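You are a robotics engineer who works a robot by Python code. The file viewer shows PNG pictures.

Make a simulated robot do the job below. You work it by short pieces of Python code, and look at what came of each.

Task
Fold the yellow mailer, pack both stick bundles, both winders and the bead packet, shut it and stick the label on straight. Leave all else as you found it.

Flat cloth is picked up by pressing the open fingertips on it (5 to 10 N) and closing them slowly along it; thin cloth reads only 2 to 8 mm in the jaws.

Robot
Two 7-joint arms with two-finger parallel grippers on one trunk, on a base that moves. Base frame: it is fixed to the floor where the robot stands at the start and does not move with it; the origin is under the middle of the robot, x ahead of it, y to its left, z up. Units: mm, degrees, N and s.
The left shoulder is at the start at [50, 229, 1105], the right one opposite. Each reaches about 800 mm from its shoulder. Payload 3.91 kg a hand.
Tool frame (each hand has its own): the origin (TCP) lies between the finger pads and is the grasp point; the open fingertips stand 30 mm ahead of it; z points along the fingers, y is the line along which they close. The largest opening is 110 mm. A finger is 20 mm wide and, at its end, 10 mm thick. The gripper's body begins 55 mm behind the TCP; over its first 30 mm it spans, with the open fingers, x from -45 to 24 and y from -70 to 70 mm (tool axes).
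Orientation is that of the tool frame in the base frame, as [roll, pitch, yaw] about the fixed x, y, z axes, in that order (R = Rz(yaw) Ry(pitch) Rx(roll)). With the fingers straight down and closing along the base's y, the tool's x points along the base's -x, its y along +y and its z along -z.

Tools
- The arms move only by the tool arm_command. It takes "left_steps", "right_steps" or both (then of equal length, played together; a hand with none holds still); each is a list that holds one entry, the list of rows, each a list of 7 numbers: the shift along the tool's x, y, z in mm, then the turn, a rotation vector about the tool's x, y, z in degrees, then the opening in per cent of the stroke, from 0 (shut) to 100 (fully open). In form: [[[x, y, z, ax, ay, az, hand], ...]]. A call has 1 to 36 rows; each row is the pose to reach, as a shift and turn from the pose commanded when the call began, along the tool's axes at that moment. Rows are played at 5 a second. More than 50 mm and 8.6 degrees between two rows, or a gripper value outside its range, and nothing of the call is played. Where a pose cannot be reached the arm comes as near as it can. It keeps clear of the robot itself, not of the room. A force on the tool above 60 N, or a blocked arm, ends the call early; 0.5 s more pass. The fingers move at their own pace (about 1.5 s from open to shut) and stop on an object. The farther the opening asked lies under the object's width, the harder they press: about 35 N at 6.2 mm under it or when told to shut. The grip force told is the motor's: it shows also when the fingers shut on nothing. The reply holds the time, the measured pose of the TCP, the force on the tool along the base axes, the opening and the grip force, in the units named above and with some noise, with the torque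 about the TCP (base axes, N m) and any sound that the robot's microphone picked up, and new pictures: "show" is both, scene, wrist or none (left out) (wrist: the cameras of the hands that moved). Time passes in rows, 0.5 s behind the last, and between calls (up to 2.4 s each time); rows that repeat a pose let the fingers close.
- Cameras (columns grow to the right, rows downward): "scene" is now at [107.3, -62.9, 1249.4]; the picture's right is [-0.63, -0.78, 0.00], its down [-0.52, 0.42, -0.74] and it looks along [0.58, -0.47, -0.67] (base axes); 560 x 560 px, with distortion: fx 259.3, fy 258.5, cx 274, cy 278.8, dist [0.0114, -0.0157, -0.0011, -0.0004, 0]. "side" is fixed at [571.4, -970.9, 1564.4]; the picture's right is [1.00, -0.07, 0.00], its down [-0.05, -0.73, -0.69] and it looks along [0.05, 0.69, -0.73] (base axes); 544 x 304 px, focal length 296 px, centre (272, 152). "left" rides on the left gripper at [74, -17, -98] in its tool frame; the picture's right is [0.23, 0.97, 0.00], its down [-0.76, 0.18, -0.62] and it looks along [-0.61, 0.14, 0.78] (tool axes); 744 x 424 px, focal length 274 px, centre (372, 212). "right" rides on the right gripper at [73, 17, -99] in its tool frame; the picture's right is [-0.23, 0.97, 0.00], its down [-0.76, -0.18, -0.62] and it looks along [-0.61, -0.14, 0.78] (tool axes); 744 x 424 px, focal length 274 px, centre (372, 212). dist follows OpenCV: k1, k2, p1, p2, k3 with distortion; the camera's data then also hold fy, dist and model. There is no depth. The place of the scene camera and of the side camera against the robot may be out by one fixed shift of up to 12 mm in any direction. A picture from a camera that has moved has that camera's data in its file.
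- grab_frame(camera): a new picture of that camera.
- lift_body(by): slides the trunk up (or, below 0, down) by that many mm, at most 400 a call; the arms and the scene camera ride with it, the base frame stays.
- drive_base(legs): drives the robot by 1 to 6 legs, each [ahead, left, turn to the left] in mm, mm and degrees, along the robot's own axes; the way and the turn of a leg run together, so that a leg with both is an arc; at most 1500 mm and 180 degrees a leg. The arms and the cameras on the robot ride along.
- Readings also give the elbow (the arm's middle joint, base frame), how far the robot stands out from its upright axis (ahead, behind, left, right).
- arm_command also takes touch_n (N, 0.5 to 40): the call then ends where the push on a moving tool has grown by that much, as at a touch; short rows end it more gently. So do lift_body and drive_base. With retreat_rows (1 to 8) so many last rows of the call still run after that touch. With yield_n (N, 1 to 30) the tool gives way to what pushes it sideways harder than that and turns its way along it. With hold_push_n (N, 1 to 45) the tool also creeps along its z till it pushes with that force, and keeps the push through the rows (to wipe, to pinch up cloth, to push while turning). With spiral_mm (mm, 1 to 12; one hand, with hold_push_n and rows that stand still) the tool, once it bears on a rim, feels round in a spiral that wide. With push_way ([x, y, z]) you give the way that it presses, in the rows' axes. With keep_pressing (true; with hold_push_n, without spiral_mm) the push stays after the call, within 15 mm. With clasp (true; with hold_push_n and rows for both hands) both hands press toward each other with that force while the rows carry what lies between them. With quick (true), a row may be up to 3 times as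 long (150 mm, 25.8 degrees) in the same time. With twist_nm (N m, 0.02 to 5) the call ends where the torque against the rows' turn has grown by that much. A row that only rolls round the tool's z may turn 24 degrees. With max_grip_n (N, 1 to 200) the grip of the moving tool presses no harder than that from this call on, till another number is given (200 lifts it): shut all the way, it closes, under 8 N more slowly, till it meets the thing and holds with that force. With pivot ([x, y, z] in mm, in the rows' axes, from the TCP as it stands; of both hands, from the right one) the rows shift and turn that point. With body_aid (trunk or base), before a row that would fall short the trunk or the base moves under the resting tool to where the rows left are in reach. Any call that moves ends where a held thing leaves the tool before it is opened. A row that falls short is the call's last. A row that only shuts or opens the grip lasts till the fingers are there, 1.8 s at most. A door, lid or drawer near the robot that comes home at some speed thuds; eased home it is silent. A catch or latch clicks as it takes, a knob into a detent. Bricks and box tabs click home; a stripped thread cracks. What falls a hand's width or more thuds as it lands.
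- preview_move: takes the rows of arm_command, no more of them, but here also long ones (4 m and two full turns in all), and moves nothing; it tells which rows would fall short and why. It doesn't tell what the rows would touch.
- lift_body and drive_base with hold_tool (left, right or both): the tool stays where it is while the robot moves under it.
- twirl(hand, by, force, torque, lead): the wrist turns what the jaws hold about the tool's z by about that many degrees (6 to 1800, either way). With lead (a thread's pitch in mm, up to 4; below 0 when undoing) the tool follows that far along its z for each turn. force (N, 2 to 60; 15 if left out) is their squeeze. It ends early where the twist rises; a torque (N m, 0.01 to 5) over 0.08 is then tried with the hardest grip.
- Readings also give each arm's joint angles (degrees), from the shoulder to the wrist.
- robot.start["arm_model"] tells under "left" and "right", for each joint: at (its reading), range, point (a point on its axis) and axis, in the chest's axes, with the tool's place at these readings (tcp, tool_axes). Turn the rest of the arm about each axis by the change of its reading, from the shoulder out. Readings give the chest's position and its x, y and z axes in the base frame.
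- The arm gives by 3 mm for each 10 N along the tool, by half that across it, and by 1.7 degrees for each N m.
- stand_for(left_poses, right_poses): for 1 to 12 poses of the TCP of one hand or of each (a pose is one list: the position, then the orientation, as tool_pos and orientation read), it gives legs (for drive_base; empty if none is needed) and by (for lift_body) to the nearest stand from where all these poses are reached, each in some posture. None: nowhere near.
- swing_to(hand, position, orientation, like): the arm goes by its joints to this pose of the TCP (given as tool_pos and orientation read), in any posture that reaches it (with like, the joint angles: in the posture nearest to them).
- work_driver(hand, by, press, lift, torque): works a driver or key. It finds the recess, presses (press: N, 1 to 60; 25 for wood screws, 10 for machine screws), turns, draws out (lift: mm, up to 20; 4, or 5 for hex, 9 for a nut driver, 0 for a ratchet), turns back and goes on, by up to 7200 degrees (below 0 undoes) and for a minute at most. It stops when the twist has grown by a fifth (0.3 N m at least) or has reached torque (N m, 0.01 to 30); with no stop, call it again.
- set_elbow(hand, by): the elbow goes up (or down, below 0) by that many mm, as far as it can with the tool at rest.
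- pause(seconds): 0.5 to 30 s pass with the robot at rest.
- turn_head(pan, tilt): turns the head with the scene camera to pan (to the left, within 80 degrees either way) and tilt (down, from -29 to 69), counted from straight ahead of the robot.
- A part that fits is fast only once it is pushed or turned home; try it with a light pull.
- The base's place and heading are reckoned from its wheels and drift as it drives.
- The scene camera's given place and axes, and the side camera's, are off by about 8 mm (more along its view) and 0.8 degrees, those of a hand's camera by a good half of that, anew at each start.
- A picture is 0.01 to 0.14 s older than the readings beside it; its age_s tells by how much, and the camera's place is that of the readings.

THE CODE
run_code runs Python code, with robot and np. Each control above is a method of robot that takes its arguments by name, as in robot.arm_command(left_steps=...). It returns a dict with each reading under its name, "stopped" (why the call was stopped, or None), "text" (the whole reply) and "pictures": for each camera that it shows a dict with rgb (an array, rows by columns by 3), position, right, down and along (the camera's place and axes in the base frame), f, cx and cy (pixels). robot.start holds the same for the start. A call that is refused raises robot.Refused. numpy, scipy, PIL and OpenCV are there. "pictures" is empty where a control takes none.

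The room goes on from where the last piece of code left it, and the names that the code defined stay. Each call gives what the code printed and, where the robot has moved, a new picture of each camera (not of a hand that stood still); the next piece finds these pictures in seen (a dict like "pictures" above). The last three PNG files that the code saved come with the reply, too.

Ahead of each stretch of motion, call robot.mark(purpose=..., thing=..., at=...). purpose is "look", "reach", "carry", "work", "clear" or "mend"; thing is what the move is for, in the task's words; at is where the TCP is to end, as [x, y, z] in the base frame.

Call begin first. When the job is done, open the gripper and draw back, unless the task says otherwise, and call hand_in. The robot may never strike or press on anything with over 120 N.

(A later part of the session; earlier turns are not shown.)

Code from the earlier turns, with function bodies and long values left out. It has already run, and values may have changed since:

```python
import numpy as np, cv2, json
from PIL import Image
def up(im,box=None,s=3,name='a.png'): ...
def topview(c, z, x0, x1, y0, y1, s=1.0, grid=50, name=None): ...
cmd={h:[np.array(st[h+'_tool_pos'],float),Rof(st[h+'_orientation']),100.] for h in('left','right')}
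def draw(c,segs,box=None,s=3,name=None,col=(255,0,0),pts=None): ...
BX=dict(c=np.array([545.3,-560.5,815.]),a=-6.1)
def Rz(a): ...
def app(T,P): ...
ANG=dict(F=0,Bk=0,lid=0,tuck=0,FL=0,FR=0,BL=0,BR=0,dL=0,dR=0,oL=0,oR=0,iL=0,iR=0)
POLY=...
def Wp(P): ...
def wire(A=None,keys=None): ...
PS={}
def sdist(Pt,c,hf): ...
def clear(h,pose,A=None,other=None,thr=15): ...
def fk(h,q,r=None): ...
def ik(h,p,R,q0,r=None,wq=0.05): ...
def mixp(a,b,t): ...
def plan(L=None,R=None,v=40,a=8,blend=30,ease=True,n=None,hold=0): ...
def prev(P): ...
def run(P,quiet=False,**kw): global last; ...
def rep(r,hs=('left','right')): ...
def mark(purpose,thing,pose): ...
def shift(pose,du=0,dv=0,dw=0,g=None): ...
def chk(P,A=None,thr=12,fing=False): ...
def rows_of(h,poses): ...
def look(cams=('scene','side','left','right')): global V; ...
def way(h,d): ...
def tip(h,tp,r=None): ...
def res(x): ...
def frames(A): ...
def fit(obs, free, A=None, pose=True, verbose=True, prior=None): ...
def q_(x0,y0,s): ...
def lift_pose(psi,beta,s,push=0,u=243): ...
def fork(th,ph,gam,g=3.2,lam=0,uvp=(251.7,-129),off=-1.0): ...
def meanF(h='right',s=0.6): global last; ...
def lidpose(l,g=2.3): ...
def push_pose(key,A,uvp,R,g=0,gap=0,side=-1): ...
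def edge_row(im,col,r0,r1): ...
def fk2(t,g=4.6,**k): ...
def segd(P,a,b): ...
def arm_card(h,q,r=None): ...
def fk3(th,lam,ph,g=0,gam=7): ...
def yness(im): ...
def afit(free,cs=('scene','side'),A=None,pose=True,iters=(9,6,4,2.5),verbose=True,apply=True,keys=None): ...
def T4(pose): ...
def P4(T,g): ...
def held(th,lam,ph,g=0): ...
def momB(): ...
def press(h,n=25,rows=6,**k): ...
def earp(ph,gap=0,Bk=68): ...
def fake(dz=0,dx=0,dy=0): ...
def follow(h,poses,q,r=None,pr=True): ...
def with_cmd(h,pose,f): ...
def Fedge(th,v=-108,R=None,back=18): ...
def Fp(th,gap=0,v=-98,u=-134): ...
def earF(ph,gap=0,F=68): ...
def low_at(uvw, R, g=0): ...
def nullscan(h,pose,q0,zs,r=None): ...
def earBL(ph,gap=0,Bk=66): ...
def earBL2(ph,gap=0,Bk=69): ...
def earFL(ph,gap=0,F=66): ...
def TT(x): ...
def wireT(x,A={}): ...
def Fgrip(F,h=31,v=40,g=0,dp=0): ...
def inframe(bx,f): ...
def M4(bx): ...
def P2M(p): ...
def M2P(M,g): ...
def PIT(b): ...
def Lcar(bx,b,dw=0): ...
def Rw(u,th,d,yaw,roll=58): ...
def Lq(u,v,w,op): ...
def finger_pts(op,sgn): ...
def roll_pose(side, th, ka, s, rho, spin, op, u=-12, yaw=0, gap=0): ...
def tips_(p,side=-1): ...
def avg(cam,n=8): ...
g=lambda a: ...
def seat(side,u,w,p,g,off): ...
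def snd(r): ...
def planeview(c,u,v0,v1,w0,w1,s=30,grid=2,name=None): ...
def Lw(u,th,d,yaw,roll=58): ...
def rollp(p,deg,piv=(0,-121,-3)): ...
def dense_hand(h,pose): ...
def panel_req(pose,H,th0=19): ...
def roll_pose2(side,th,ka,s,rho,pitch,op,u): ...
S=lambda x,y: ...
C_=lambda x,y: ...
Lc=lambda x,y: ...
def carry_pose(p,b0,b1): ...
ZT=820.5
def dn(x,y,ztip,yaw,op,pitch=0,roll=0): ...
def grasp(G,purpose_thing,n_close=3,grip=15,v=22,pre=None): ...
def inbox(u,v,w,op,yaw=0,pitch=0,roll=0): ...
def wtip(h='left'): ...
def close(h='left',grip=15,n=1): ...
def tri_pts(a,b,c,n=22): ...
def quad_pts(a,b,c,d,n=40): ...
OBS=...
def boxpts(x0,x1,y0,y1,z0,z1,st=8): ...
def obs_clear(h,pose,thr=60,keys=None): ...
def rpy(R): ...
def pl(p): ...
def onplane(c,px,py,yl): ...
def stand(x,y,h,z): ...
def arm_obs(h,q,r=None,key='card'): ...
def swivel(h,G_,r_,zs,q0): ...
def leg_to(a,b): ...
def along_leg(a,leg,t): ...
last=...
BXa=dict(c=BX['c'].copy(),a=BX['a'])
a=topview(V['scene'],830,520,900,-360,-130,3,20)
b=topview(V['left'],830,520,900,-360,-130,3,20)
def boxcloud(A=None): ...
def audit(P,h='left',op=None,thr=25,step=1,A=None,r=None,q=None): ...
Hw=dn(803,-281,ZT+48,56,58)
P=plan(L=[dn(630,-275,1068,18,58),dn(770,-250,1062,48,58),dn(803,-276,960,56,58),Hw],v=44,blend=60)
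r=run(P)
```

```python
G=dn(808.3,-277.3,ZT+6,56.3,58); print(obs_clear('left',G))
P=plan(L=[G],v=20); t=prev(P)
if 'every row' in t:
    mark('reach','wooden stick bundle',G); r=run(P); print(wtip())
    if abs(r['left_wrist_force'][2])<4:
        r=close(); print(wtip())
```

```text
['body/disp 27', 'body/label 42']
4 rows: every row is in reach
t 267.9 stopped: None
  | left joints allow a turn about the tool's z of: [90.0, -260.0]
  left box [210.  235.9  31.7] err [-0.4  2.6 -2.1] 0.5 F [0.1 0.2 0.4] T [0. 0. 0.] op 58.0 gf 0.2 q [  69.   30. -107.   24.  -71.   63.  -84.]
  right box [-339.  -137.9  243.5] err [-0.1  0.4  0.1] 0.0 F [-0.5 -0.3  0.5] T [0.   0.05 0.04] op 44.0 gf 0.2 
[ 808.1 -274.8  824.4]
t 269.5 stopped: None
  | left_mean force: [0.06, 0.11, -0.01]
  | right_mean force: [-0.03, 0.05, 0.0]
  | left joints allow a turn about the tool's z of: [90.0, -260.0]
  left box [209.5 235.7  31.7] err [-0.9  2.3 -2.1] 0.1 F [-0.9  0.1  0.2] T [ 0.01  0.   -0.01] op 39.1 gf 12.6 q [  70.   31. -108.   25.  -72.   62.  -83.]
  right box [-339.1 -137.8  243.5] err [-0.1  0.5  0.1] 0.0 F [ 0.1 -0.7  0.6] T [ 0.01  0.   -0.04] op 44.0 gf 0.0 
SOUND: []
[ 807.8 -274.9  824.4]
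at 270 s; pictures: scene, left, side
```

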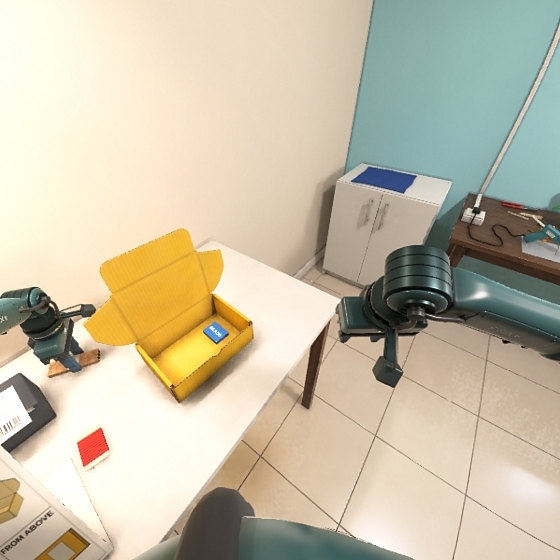

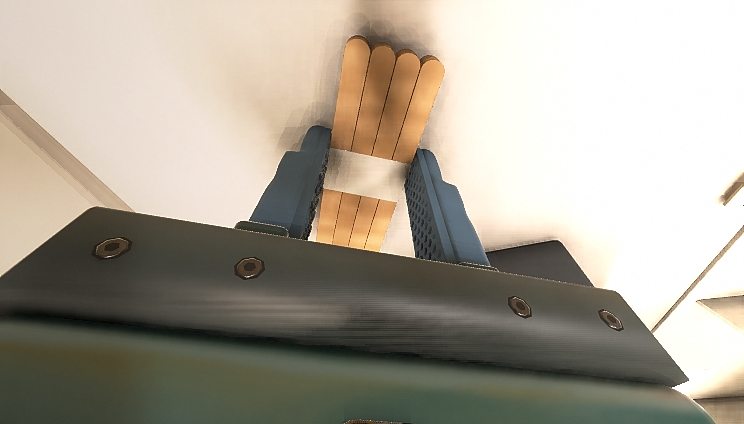

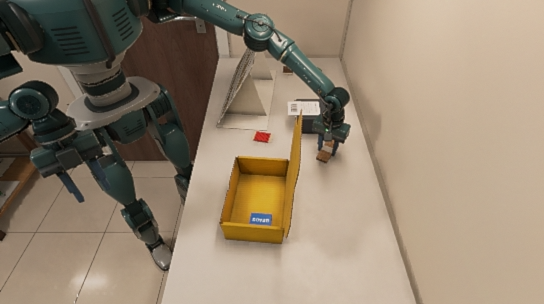

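```python
def item_clear(P,half,ctr,h='left',thr=25):
    bc=np.r_[boxcloud(),OBS['card'],OBS['disp'],OBS['label']]; out=[]
    for p in P[h]:
        d=sdist((bc-p[0])@p[1],ctr,half).min(); out.append(int(round(d)))
    print('item clearance',out)
T=inbox(0,64,5.5,0)
Pw=plan(L=[dn(806,-272,965,54,0),dn(770,-245,1072,44,0),dn(620,-270,1072,10,0),inbox(-8,72,150,0,2),inbox(-3,64,70,0),T],v=44,blend=55)
audit(Pw,op=40,step=2); item_clear(Pw,(58,20,4),(-8,0,30))
t=prev(Pw)
if 'every row' in t:
    mark('carry','wooden stick bundle',T); r=run(Pw); snd(r); print(tip('left',(0,0,30)))
```

```text
0 [ 808 -277  843] [  73   34 -109   32  -73   63  -80]  elb 1193.0 [113, 109] 132 [] []
2 [ 807 -274  919] [  84   43 -111   49  -77   69  -73]  elb 1244.0 [165, 162] 177 [] []
4 [ 794 -263 1001] [  95   50 -111   63  -79   76  -71]  elb 1288.0 [204, 206] 208 [] []
6 [ 750 -250 1066] [ 104   58 -110   80  -81   84  -73]  elb 1315.0 [228, 234] 239 [] []
8 [ 684 -259 1072] [ 106   60 -109   95  -83   84  -75]  elb 1318.0 [231, 234] 227 [] []
10 [ 620 -286 1059] [ 105   57 -109  104  -84   82  -77]  elb 1319.0 [231, 219] 210 [] []
12 [ 589 -349 1013] [  98   44 -109   98  -86   76  -80]  elb 1304.0 [218, 198] 159 [] []
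14 [ 570 -403  953] [  90   32 -110   86  -88   70  -86]  elb 1273.0 [191, 174] 122 [] []
16 [ 572 -412  870] [  81   27 -112   76  -92   63  -90]  elb 1227.0 [146, 130] 101 [] []
18 [ 574 -412  828] [  77   24 -113   69  -92   59  -92]  elb 1202.0 [120, 108] 96 [] ['body/BL 15', 'body/FL 20', 'body/oL 14']
item clearance [28, 27, 33, 65, 69, 64, 63, 55, 61, 63, 44, 17, 20, 26, 27, 23, 17, 13, 2]
19 rows: every row is in reach
t 273.7 stopped: None
  | left joints allow a turn about the tool's z of: [80.0, -260.0]
  left box [-1.7 64.8 33.7] err [-1.7  0.8 -1.8] 0.3 F [-0.7  1.2  1.2] T [-0.    0.08 -0.01] op 39.1 gf 12.5 q [  77.   24. -115.   70.  -92.   58.  -92.]
  right box [-339.1 -137.8  243.6] err [-0.1  0.5  0.2] 0.0 F [ 0.4 -0.1 -0.7] T [-0.   -0.04 -0.01] op 44.0 gf 0.0 
SOUND: []
[-1.7 64.7  3.7]
at 274 s; pictures: scene, left, side
```

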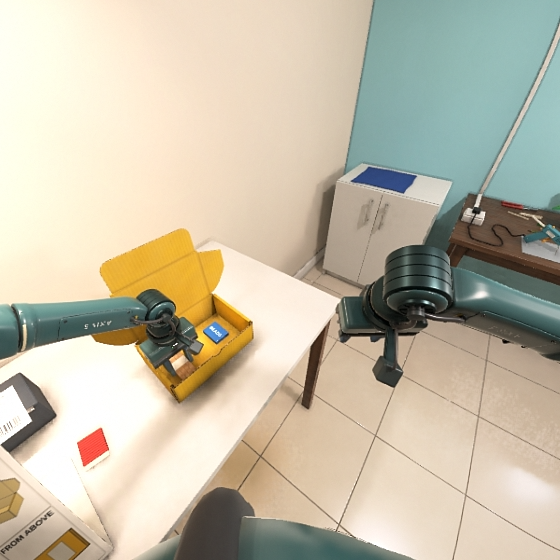

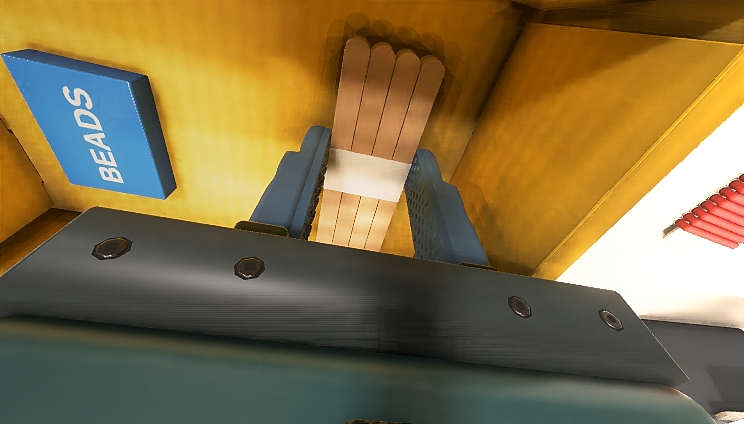

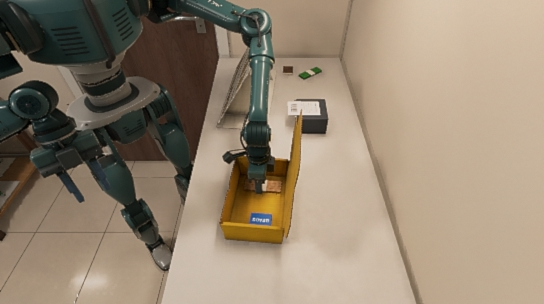

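```python
L0=tuple(cmd['left']); La=(L0[0],L0[1],47/1.1)
Hg1=dn(806,205,975,34,58,10); Hg=dn(815,215,ZT+50,34,58,10)
P={'left':[La]+with_cmd('left',La,lambda:plan(L=[inbox(-3,64,140,48),dn(645,-245,1040,8,54),dn(765,70,1045,27,58,8),Hg1],v=48,blend=70)['left'])}
q=audit(P,step=2); t=prev(P)
q=audit({'left':[mixp(Hg1,Hg,.5),Hg,dn(822,220,ZT+5,34,58,10)]},q=q)
```

```text
0 [ 574 -412  828] [  77   24 -115   69  -91   58  -92]  elb 1206.0 [124, 112] 96 [] ['body/BL 15', 'body/FL 20', 'body/oL 14']
2 [ 573 -412  884] [  84   27 -113   77  -90   63  -90]  elb 1239.0 [158, 141] 102 [] []
4 [ 584 -384  969] [  94   36 -112   89  -87   71  -86]  elb 1287.0 [203, 182] 122 [] []
6 [ 617 -308 1011] [ 100   51 -112  100  -86   75  -83]  elb 1307.0 [220, 191] 162 [] ['body/tuck 20']
8 [ 652 -225 1037] [ 105   67 -113  107  -87   80  -85]  elb 1306.0 [223, 199] 227 [] []
10 [ 686 -138 1042] [ 108   82 -113  110  -92   85  -91]  elb 1288.0 [210, 196] 297 [] []
12 [ 720  -49 1043] [ 110   95 -111  108  -97   89 -100]  elb 1267.0 [204, 183] 358 [] []
14 [ 753   39 1042] [ 110  105 -108  101 -101   90 -110]  elb 1251.0 [211, 175] 424 [] []
16 [ 781  124 1017] [ 109  109 -109   90 -104   84 -120]  elb 1244.0 [219, 158] 482 [] []
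18 [802 193 981] [ 109  109 -115   77 -102   76 -128]  elb 1241.0 [217, 138] 529 [] []
19 [806 205 975] [ 109  109 -116   74 -102   74 -130]  elb 1241.0 [216, 135] 538 [] []
20 rows: every row is in reach
0 [810 210 923] [ 111  105 -130   68  -96   63 -131]  elb 1241.0 [205, 108] 529 [] []
1 [815 215 870] [ 103   95 -146   59  -75   46 -136]  elb 1258.0 [197, 96] 524 [] []
2 [822 220 826] [  72   81 -141   47  -39   35 -152]  elb 1244.0 [168, 88] 505 [] []
at 274 s; pictures: scene, side
```

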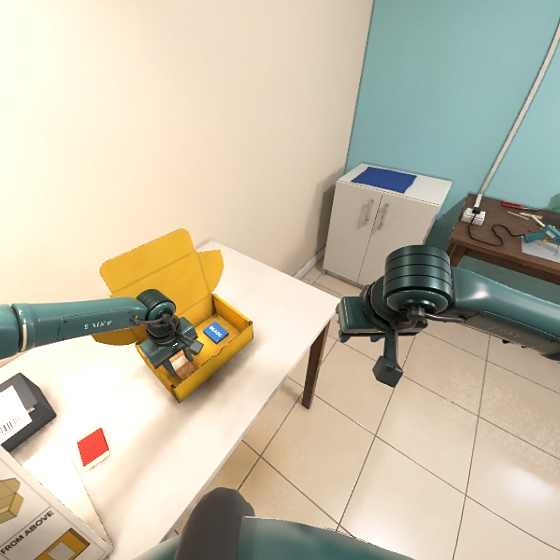

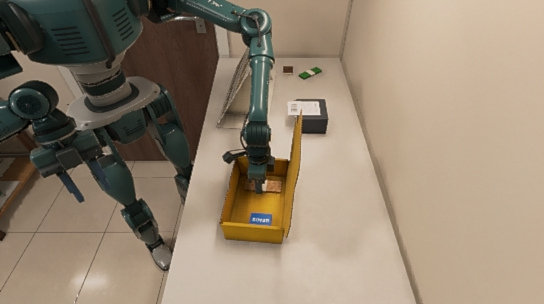

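```python
P={'left':[La]+with_cmd('left',La,lambda:plan(L=[inbox(-6,64,140,48),dn(630,-240,1042,8,54),dn(765,70,1045,27,58,8),Hg1],v=48,blend=70)['left'])}
t=prev(P)
if 'every row' in t:
    mark('reach','green stick bundle',Hg); r=run(P,max_grip_n=200); snd(r); print(wtip(),r['left_elbow'],arm_obs('left',r['left_joint angles']))
    look(); topview(V['left'],ZT+8,660,900,130,340,4.5,20,'a.png')
    q=audit({'left':[mixp(Hg1,Hg,.25),mixp(Hg1,Hg,.5),mixp(Hg1,Hg,.75),Hg,dn(822,220,ZT+5,34,58,10)]})
```

```text
20 rows: every row is in reach
t 278.4 stopped: None
  | left joints allow a turn about the tool's z of: [40.0, -310.0]
  left box [131.5 709.5 181.5] err [ 1.2  3.4 -0.3] 0.4 F [ 0.3 -0.5 -1. ] T [-0.    0.02  0.03] op 57.4 gf 0.1 q [ 115.  110. -119.   73. -103.   75. -132.]
  right box [-339.1 -137.9  243.5] err [-0.2  0.4  0.1] 0.0 F [0.4 0.7 0.5] T [ 0.01 -0.02  0.  ] op 44.0 gf 0.0 
SOUND: []
[807.6 208.1 974.6] [482.1, 233.7, 1233.5] [211, 132]
0 [808 208 949] [ 115  109 -125   71 -102   70 -131]  elb 1234.0 [207, 118] 533 [] []
1 [810 210 923] [ 117  107 -133   68  -99   65 -131]  elb 1234.0 [201, 105] 529 [] []
2 [813 212 897] [ 120  104 -143   64  -94   59 -132]  elb 1235.0 [194, 94] 526 [] []
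3 [815 215 870] [ 102   94 -146   59  -73   45 -136]  elb 1262.0 [199, 99] 523 [] []
4 [822 220 826] [  71   81 -140   47  -37   35 -152]  elb 1245.0 [169, 89] 504 [] []
at 278 s; pictures: scene, left, side, a.png
```

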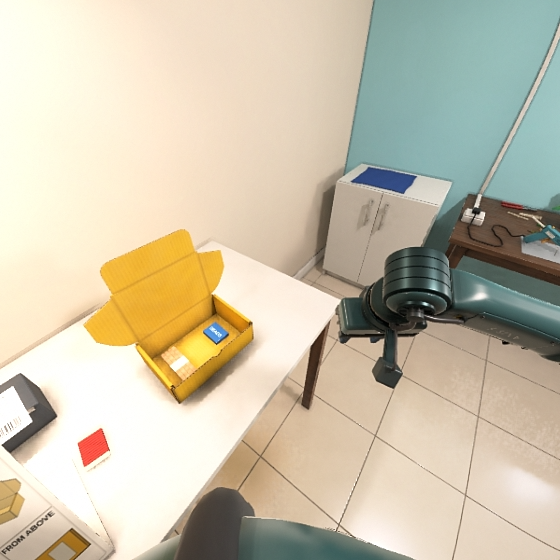

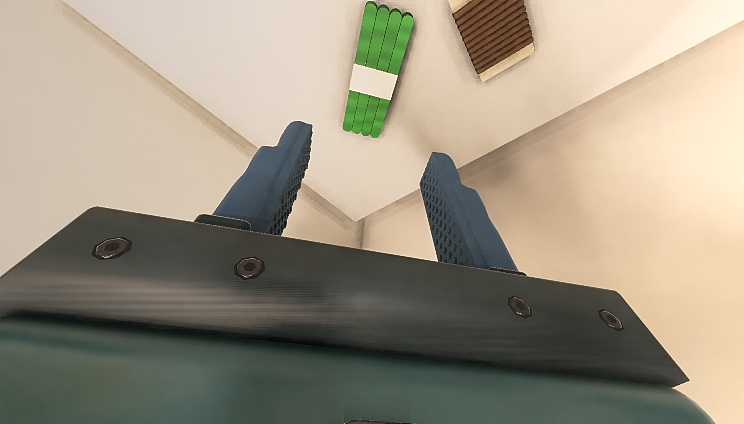

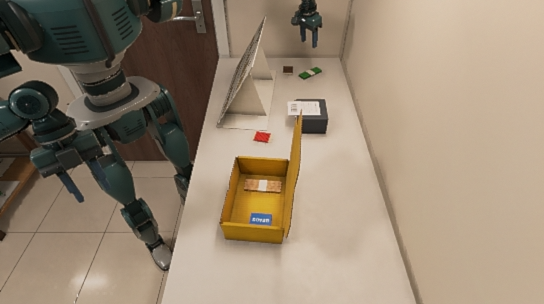

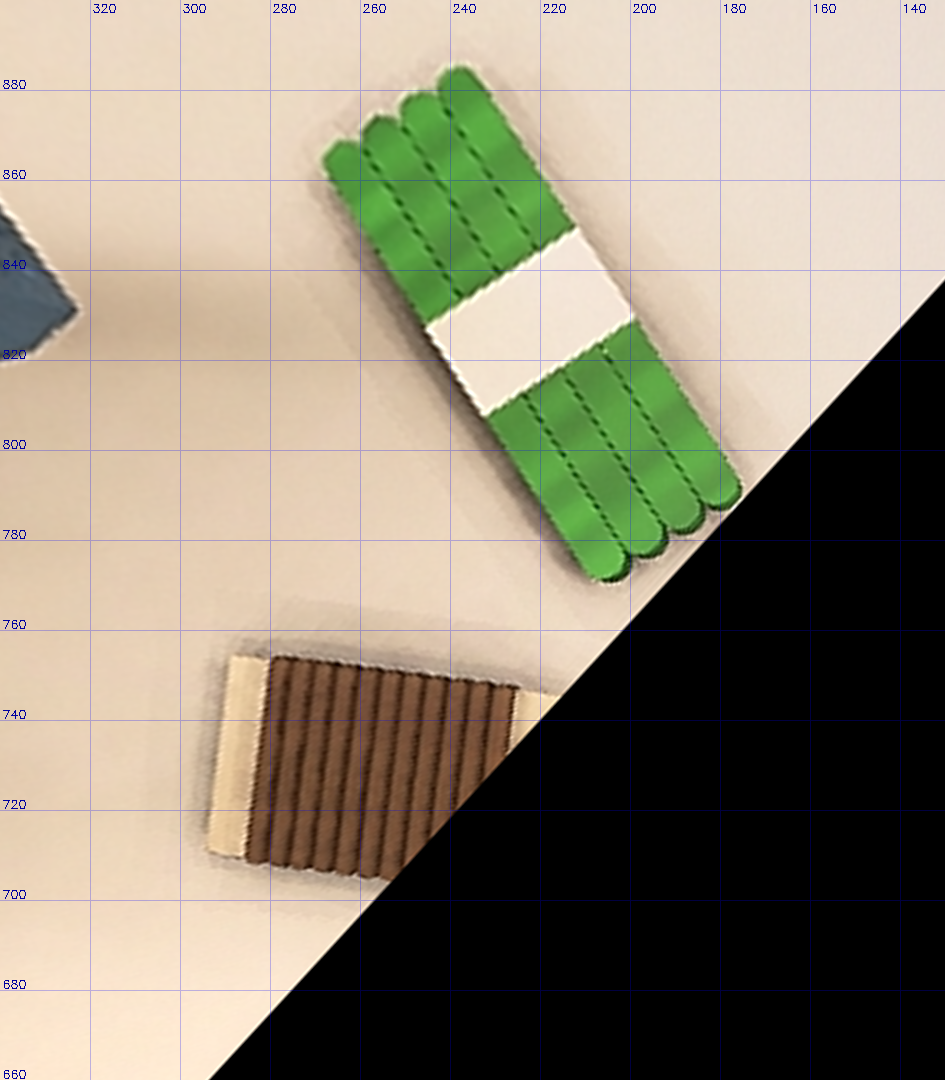

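```python
Hg=dn(818,213,ZT+52,33,58,7); G=dn(822.5,216,ZT+5.5,33,58,7)
P=plan(L=[Hg],v=30); t=prev(P)
if 'every row' in t:
    mark('reach','green stick bundle',G); r=run(P); print(wtip(),r['left_elbow'],arm_obs('left',r['left_joint angles']))
    q=audit({'left':[mixp(Hg,G,.5),G]})
    look(('left',)); topview(V['left'],ZT+8,740,900,150,300,6,10,'a.png')
```

```text
5 rows: every row is in reach
t 280.1 stopped: None
  | left joints allow a turn about the tool's z of: [20.0, -310.0]
  left box [143.3 716.1  75.7] err [ 1.3 -0.8 -3.9] 0.3 F [-0.2  0.5  0. ] T [ 0.02  0.03 -0.02] op 57.4 gf 0.1 q [  97.   89. -148.   53.  -58.   46. -146.]
  right box [-339.  -137.9  243.6] err [-0.1  0.4  0.2] 0.0 F [-0.1 -0.9  0.8] T [-0.03 -0.    0.02] op 44.0 gf 0.0 
[819.3 211.9 868.6] [557.6, 176.8, 1264.0] [195, 107]
0 [820 214 849] [  83   83 -146   48  -42   42 -152]  elb 1257.0 [182, 103] 514 [] []
1 [822 216 826] [  69   78 -141   41  -28   40 -160]  elb 1236.0 [159, 92] 499 [] []
at 280 s; pictures: scene, left, side, a.png
```

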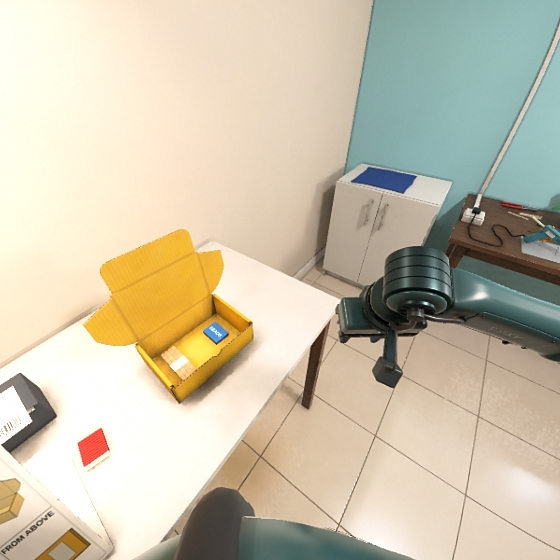

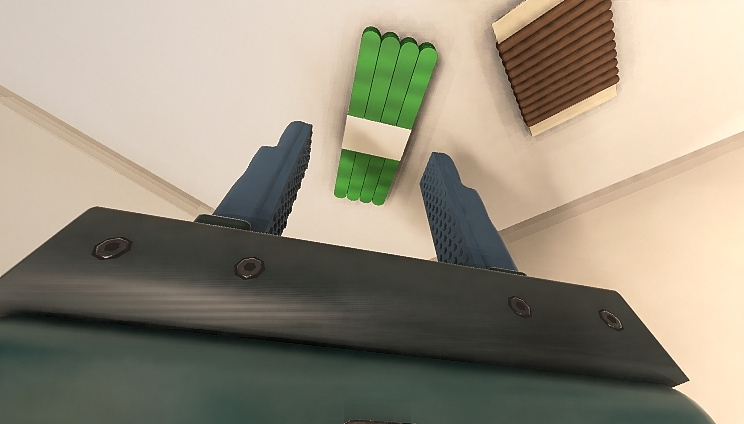

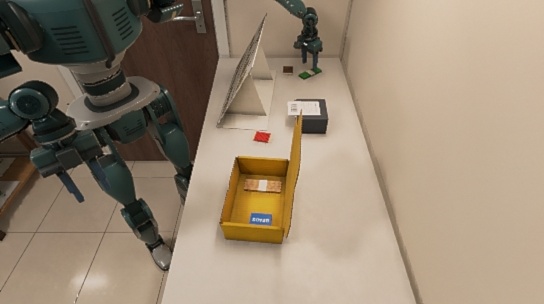

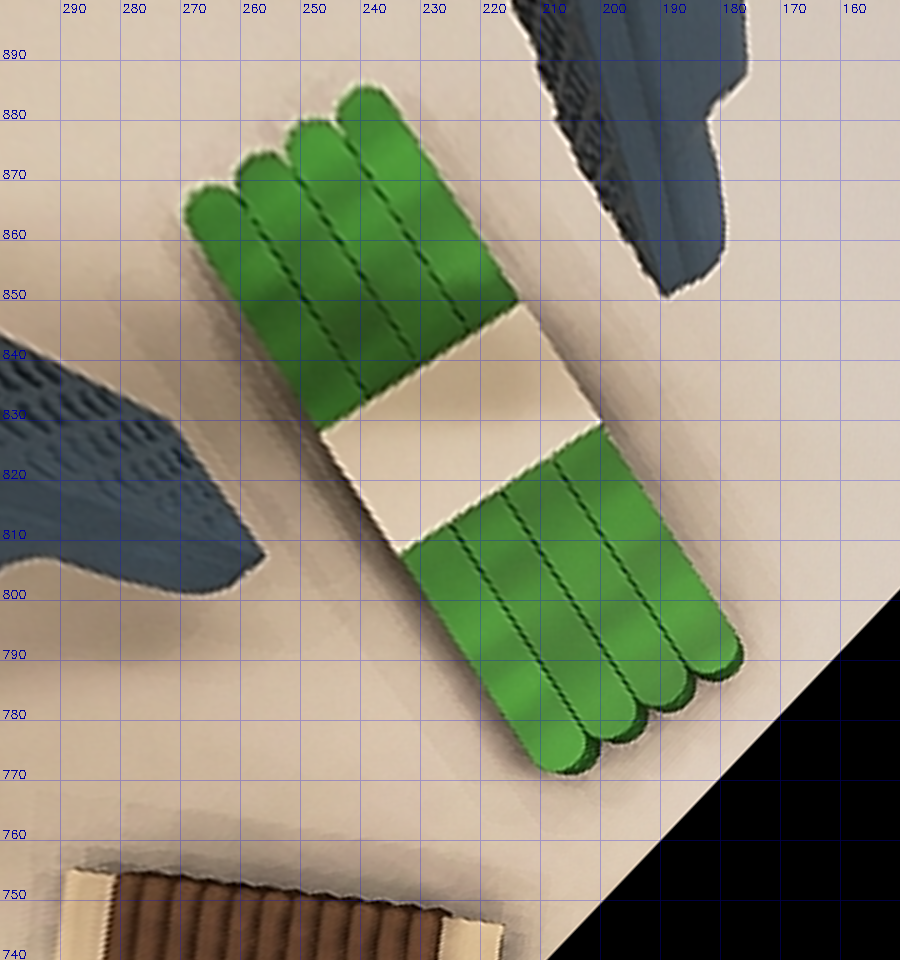

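```python
G=dn(822.7,220.5,ZT+6.5,33.3,58,7)
P=plan(L=[G],v=18); t=prev(P)
if 'every row' in t:
    mark('reach','green stick bundle',G); r=run(P); print(wtip(),r['left_elbow'],arm_obs('left',r['left_joint angles']))
    if abs(r['left_wrist_force'][2])<4 and wtip()[2]<ZT+5.5:
        r=close(); print(wtip())
```

```text
4 rows: every row is in reach
t 281.7 stopped: None
  | left joints allow a turn about the tool's z of: [10.0, -330.0]
  left box [145.  725.7  33.7] err [-0.4  0.6 -0.4] 0.1 F [-0.5  0.4  0.2] T [-0.03  0.02  0.  ] op 57.4 gf 0.0 q [  67.   78. -141.   40.  -26.   41. -161.]
  right box [-339.1 -137.8  243.5] err [-0.1  0.5  0.1] 0.0 F [-0.  -0.5  0.2] T [ 0.02 -0.02  0.  ] op 44.0 gf 0.2 
[822.3 221.2 826.6] [580.2, 135.3, 1232.9] [154, 90]
at 282 s; pictures: scene, left, side
```

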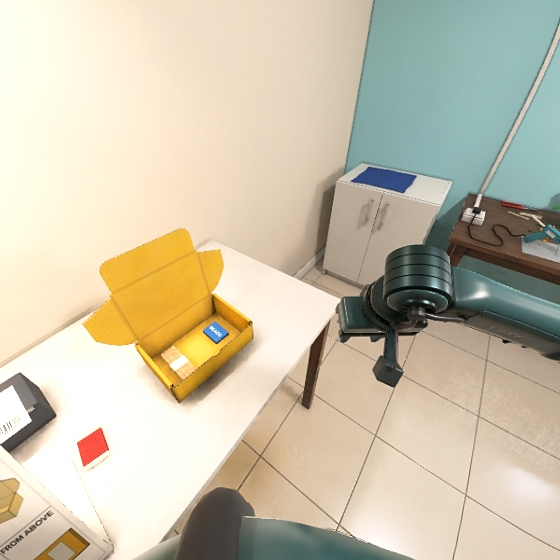

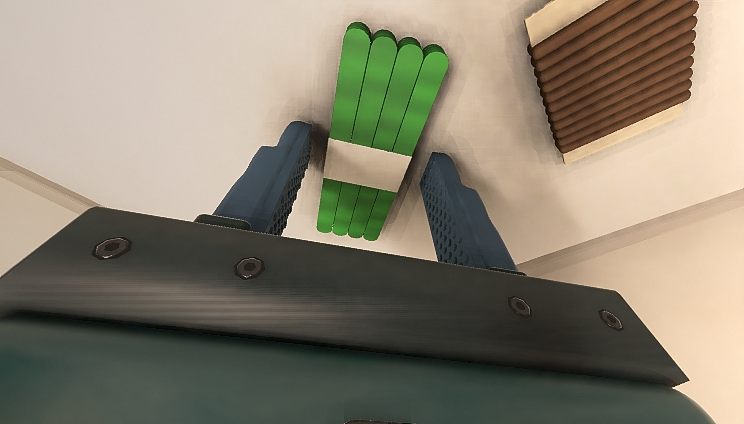

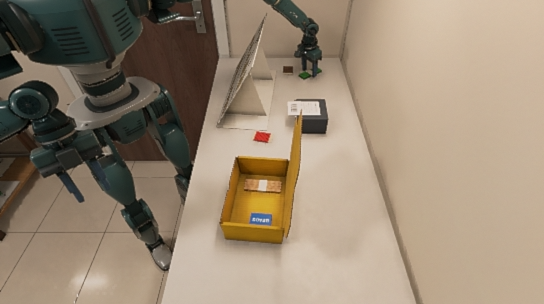

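```python
G2=(G[0]+[0.5,0,-3],G[1],G[2])
r=run({'left':[G2,G2,(G2[0],G2[1],0)]},max_grip_n=15); print(wtip())
zt=wtip()[2]-ZT
T=inbox(0.5,64,8+zt+2.0,0,0,7)
Pw=plan(L=[dn(812,212,985,33,0,7),dn(765,70,1052,26,0,7),dn(618,-240,1050,4,0,7),inbox(-8,68,150,0,1,7),inbox(-3,64,70,0,0,7),T],v=48,blend=70)
audit(Pw,op=40,step=2); item_clear(Pw,(58,20,4),(-6,0,30))
t=prev(Pw)
```

```text
t 283.6 stopped: None
  | left_mean force: [0.22, -0.13, -0.01]
  | right_mean force: [-0.16, 0.06, -0.09]
  | left joints allow a turn about the tool's z of: [10.0, -330.0]
  left box [145.5 725.9  29. ] err [-0.5  0.8 -2.1] 0.1 F [-0.4 -0.2 -0.2] T [ 0.01  0.   -0.02] op 39.1 gf 12.4 q [  60.   78. -132.   38.  -28.   42. -161.]
  right box [-339.  -137.9  243.5] err [-0.1  0.4  0.1] 0.0 F [0.2 0.2 0.2] T [0.04 0.01 0.01] op 44.0 gf 0.1 
[822.8 221.4 821.9]
0 [822 219 843] [  69   83 -132   45  -42   42 -154]  elb 1248.0 [173, 98] 514 [] []
2 [816 214 929] [  79   99 -111   62  -77   58 -138]  elb 1278.0 [221, 134] 543 [] []
4 [ 797  166 1006] [  80  107  -94   79  -90   73 -128]  elb 1290.0 [249, 174] 521 [] []
6 [ 767   82 1042] [  81  106  -87   95  -94   81 -116]  elb 1291.0 [249, 193] 461 [] []
8 [ 729   -6 1052] [  82  101  -85  108  -96   85 -105]  elb 1287.0 [234, 197] 395 [] []
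10 [ 688  -92 1051] [ 82  92 -84 116 -98  88 -93]  elb 1279.0 [210, 193] 334 [] []
12 [ 647 -179 1050] [ 83  77 -84 118 -99  91 -83]  elb 1270.0 [190, 188] 272 [] []
14 [ 611 -267 1035] [  82   61  -85  114 -101   91  -77]  elb 1257.0 [177, 175] 215 [] []
16 [ 584 -352  998] [  80   44  -88  102 -105   88  -78]  elb 1237.0 [158, 150] 168 [] []
18 [ 569 -410  930] [  74   32  -91   88 -110   81  -82]  elb 1204.0 [124, 116] 138 [] []
20 [ 574 -412  848] [  67   28  -94   78 -115   72  -85]  elb 1168.0 [86, 75] 124 [] []
21 [ 575 -412  834] [  66   27  -95   76 -115   70  -86]  elb 1161.0 [79, 68] 122 [] ['body/FL 20', 'body/oL 16', 'body/sL 16']
item clearance [122, 128, 144, 155, 146, 130, 115, 101, 88, 76, 64, 53, 46, 71, 40, 22, 27, 30, 28, 21, 15, 1]
22 rows: every row is in reach
at 284 s; pictures: scene, left, side
```

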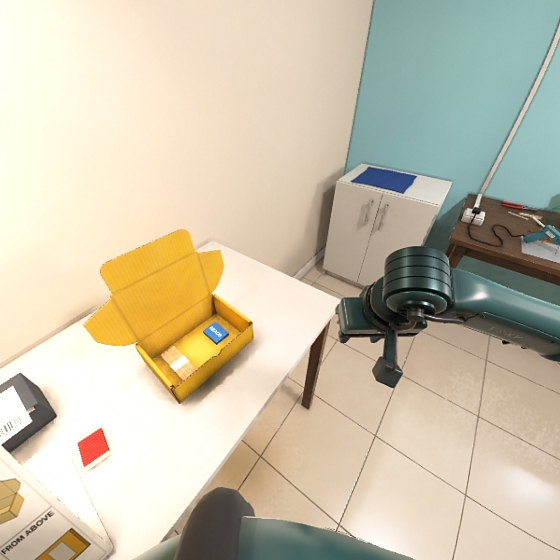

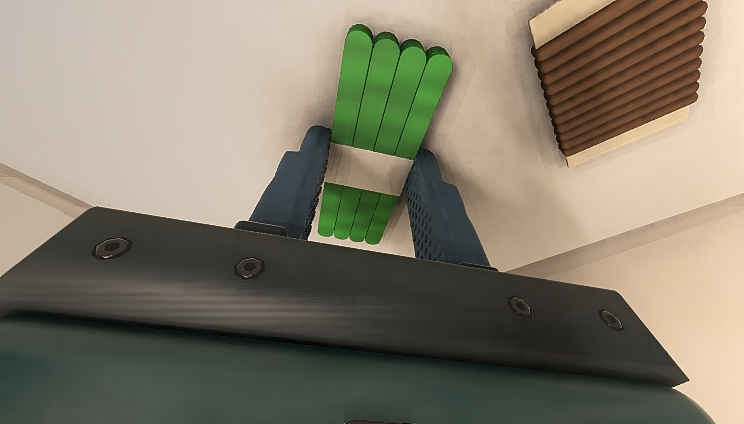

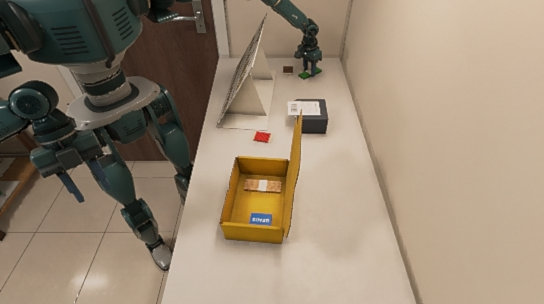

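```python
Pw=plan(L=[dn(812,212,985,33,0,7),dn(765,70,1052,26,0,7),dn(618,-240,1050,4,0,7),inbox(-8,68,150,0,1,7),inbox(-5,65,105,0,0,7)],v=48,blend=70)
t=prev(Pw)
if 'every row' in t:
    mark('carry','green stick bundle',T); r=run(Pw); snd(r); print(tip('left',(0,0,30)),r['left_elbow'],arm_obs('left',r['left_joint angles']))
    q=audit(plan(L=[T],v=30),op=40)
```

```text
21 rows: every row is in reach
t 288.2 stopped: None
  | left joints allow a turn about the tool's z of: [90.0, -280.0]
  left box [ -7.   67.1 131.6] err [ 1.7  2.1 -3.2] 0.3 F [ 0.4  0.4 -0.2] T [-0.02 -0.    0.01] op 39.1 gf 12.4 q [  74.   32.  -92.   88. -110.   80.  -83.]
  right box [-338.9 -138.   243.5] err [0.1 0.3 0.1] 0.0 F [-0.6  0.2  0.2] T [-0.04 -0.02  0.  ] op 44.0 gf 0.1 
SOUND: []
[ -3.4  67.  101.8] [599.3, -113.6, 1203.3] [121, 112]
0 [ 570 -411  916] [  74   31  -92   86 -111   79  -83]  elb 1198.0 [118, 108] 134 [] []
1 [ 572 -411  893] [  72   30  -93   84 -112   77  -84]  elb 1187.0 [106, 96] 131 [] []
2 [ 573 -412  869] [  70   29  -94   81 -113   74  -85]  elb 1176.0 [95, 84] 127 [] []
3 [ 574 -412  846] [  68   28  -95   78 -114   72  -85]  elb 1166.0 [84, 73] 124 [] []
4 [ 575 -412  834] [  66   27  -95   76 -115   70  -86]  elb 1160.0 [78, 67] 122 [] ['body/FL 20', 'body/oL 16', 'body/sL 16']
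at 288 s; pictures: scene, left, side
```

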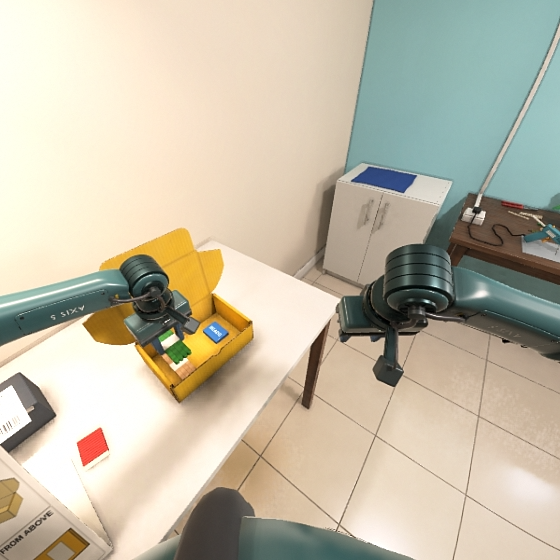

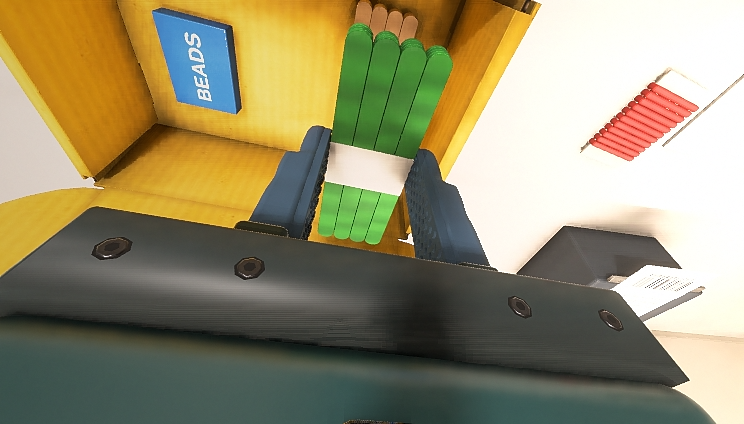

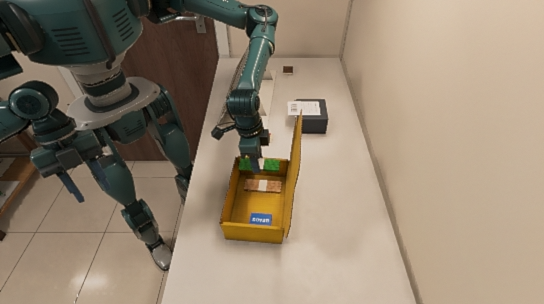

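```python
r=robot.set_elbow(hand='left',by=65); last=r; print(r['stopped'],r['left_elbow'],r['left_joint angles'])
T=inbox(-0.5,63.5,9+zt+2.0,0,0,7)
P=plan(L=[T],v=26); q=audit(P,op=40,step=2); t=prev(P)
if 'every row' in t and min(arm_obs('left',q))>95:
    r=run(P); snd(r); print(tip('left',(0,0,30)),r['left_elbow'],arm_obs('left',r['left_joint angles']))
```

```text
None [599.4, -142.0, 1274.3] [90.9, 28.7, -116.3, 87.6, -95.4, 65.0, -79.8]
0 [ 570 -411  916] [  90   28 -117   86  -96   64  -80]  elb 1268.0 [186, 166] 134 [] []
2 [ 572 -412  870] [  85   25 -118   81  -98   60  -80]  elb 1242.0 [160, 141] 128 [] []
4 [ 574 -413  835] [  80   23 -119   76  -99   57  -81]  elb 1220.0 [139, 124] 123 [] ['body/FL 21', 'body/oL 17', 'body/sL 17']
5 rows: every row is in reach
t 290.7 stopped: None
  | left joints allow a turn about the tool's z of: [90.0, -260.0]
  left box [-0.9 64.5 41.3] err [ 3.3  1.  -0.9] 0.2 F [1.  0.8 5.6] T [0.08 0.07 0.02] op 39.1 gf 12.5 q [  80.   24. -118.   75. -100.   57.  -82.]
  right box [-337.1 -136.1  243.3] err [ 1.9  2.2 -0.1] 0.0 F [0.9 0.9 0. ] T [-0.01 -0.01  0.  ] op 44.0 gf 0.1 
SOUND: []
[ 2.7 64.4 11.5] [586.1, -158.7, 1214.8] [137, 122]
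at 291 s; pictures: scene, left, side
```

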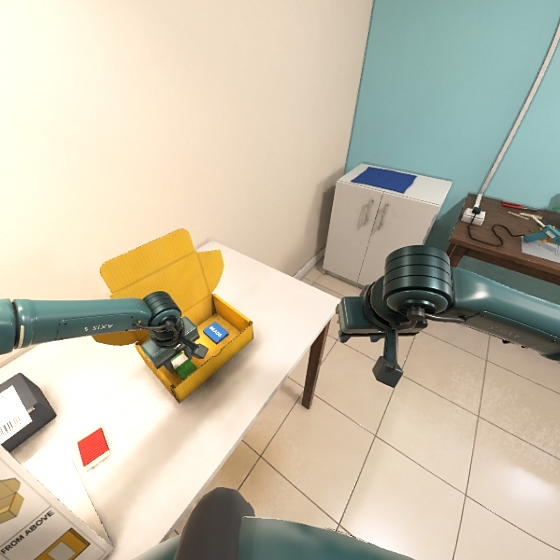

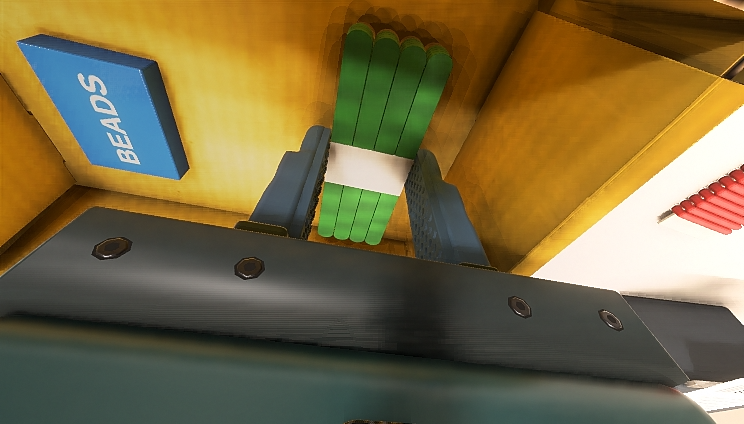

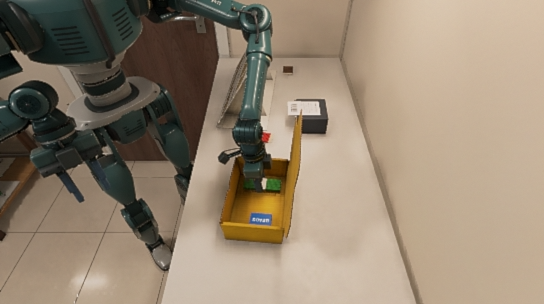

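```python
L0=tuple(cmd['left']); La=(L0[0],L0[1],47/1.1)
bc_=np.array([728.5,255.5]); ebk=np.array([np.sin(np.radians(83)),-np.cos(np.radians(83))]); eal=np.array([np.cos(np.radians(83)),np.sin(np.radians(83))])
gc=bc_+ebk*26-eal*8
Hb1=dn(gc[0]+5,gc[1]-5,975,83,110,6,2); Gb=dn(gc[0],gc[1],ZT+5,83,110,6,2)
P={'left':[La]+with_cmd('left',La,lambda:plan(L=[inbox(-6,64,140,48,2,5),dn(632,-235,1046,22,70),dn(745,80,1052,66,105,4),Hb1],v=48,blend=70)['left'])}
q=audit(P,step=3); t=prev(P)
q=audit({'left':[mixp(Hb1,Gb,x) for x in np.linspace(.15,1,7)]},q=q)
print(*swivel('left',Gb,None,(1200,1320),q),sep='\n')
```

```text
0 [ 574 -413  835] [  80   23 -118   76 -100   58  -82]  elb 1218.0 [137, 122] 123 [] ['body/FL 21', 'body/oL 17', 'body/sL 17']
3 [ 572 -404  939] [  92   30 -114   88  -93   67  -79]  elb 1277.0 [195, 174] 132 [] []
6 [ 610 -295 1018] [ 103   54 -114  105  -88   75  -70]  elb 1314.0 [226, 192] 179 [] []
9 [ 658 -164 1047] [ 110   79 -114  112  -89   85  -67]  elb 1297.0 [217, 202] 279 [] []
12 [ 706  -28 1050] [ 112   99 -111  108  -95   93  -71]  elb 1261.0 [205, 183] 378 [] []
15 [ 746  109 1036] [ 111  110 -107   94 -101   94  -78]  elb 1241.0 [219, 167] 478 [] []
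18 [757 226 981] [ 110  113 -113   75 -102   86  -86]  elb 1235.0 [225, 134] 557 [] []
19 [758 239 975] [ 111  113 -115   72 -102   85  -87]  elb 1234.0 [223, 131] 567 [] []
20 rows: every row is in reach
0 [758 240 953] [ 112  112 -120   71 -101   81  -87]  elb 1232.0 [220, 116] 561 [] []
1 [757 241 931] [ 113  111 -125   69  -99   77  -87]  elb 1229.0 [215, 103] 556 [] []
2 [756 242 910] [ 115  110 -131   68  -98   73  -87]  elb 1227.0 [210, 89] 552 [] []
3 [755 242 889] [ 118  109 -137   65  -96   69  -88]  elb 1224.0 [203, 77] 549 [] []
4 [755 243 868] [ 122  108 -145   62  -94   66  -88]  elb 1219.0 [194, 64] 546 [] []
5 [754 244 847] [  95   95 -146   59  -66   49  -92]  elb 1260.0 [202, 75] 541 [] []
6 [753 244 826] [  81   89 -146   56  -49   42  -99]  elb 1259.0 [190, 72] 532 [] []
[  70   89 -135   56  -50   42  -99] e0 [ 552  177 1258] [189, 71]
[  81   89 -146   56  -49   42  -99] e0 [ 552  176 1259] [190, 72]
at 291 s; pictures: scene, side
```

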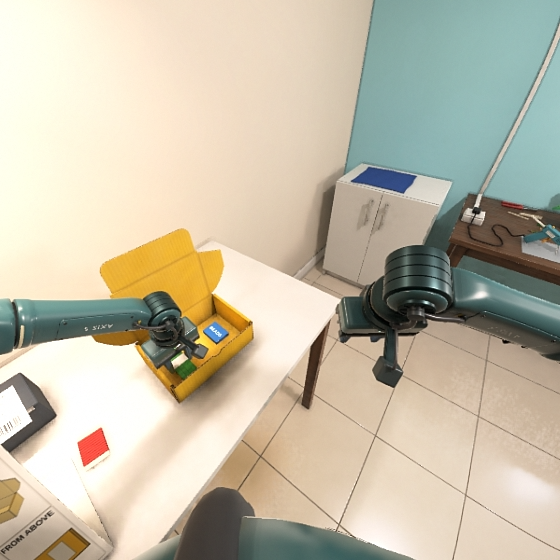

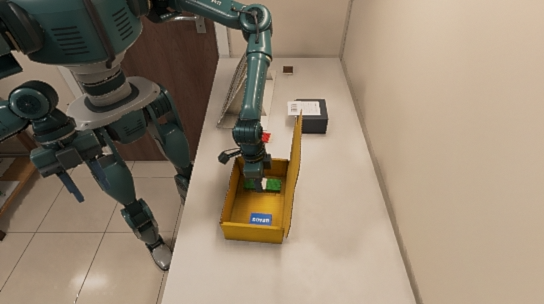

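```python
Hb1=dn(792,235,975,83,110,6,2); Hb=dn(782,243,ZT+55,83,110,6,2)
P={'left':[La]+with_cmd('left',La,lambda:plan(L=[inbox(-6,64,140,48,2,5),dn(632,-235,1046,22,70),dn(760,90,1050,66,105,4),Hb1,Hb],v=48,blend=60)['left'])}
q=np.array(last['left_joint angles'],float); cl=[]
for p in P['left']:
    q,e=ik('left',p[0],p[1],q); cl.append(min(arm_obs('left',q)))
print(cl); t=prev(P)
P2=with_cmd('left',Hb,lambda:plan(L=[dn(gc[0]+2,gc[1],ZT+24,83,110,6,2),Gb],v=16,blend=12))
q=audit(P2,q=q)
if 'every row' in t and min(cl)>=78:
    mark('reach','brown winder',Hb); r=run(P,max_grip_n=200); snd(r); print(wtip(),r['left_elbow'],arm_obs('left',r['left_joint angles']))
    look(); topview(V['left'],ZT+9,670,830,180,330,6,10,'a.png'); up(V['side']['rgb'],(200,0,340,100),8,'b.png')
```

```text
[122, 131, 151, 174, 187, 189, 192, 197, 201, 202, 196, 190, 184, 180, 177, 171, 162, 151, 137, 114, 101, 101]
22 rows: every row is in reach
0 [777 243 870] [  99   94 -146   55  -67   54  -94]  elb 1260.0 [199, 96] 544 [] []
1 [767 244 859] [  96   94 -146   56  -65   52  -94]  elb 1260.0 [199, 87] 542 [] []
2 [758 244 847] [  92   94 -146   58  -63   48  -94]  elb 1261.0 [200, 79] 540 [] []
3 [754 244 833] [  85   91 -146   57  -55   44  -97]  elb 1261.0 [195, 74] 536 [] []
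4 [753 244 826] [  81   89 -146   56  -49   42  -99]  elb 1259.0 [190, 72] 532 [] []
t 296.2 stopped: None
  | left joints allow a turn about the tool's z of: [70.0, -260.0]
  left box [105.7 742.9  80.4] err [ 0.1  2.6 -2.2] 0.3 F [-0.6  0.8  0.3] T [-0.01 -0.   -0.01] op 108.3 gf 0.2 q [ 100.   93. -148.   52.  -64.   55.  -96.]
  right box [-336.9 -136.1  242.9] err [ 2.1  2.1 -0.5] 0.0 F [0.4 0.5 0.2] T [ 0.03 -0.02 -0.01] op 44.0 gf 0.0 
SOUND: []
[782.3 245.5 873.3] [543.8, 187.2, 1263.8] [197, 102]
at 296 s; pictures: scene, left, side, a.png, b.png
```

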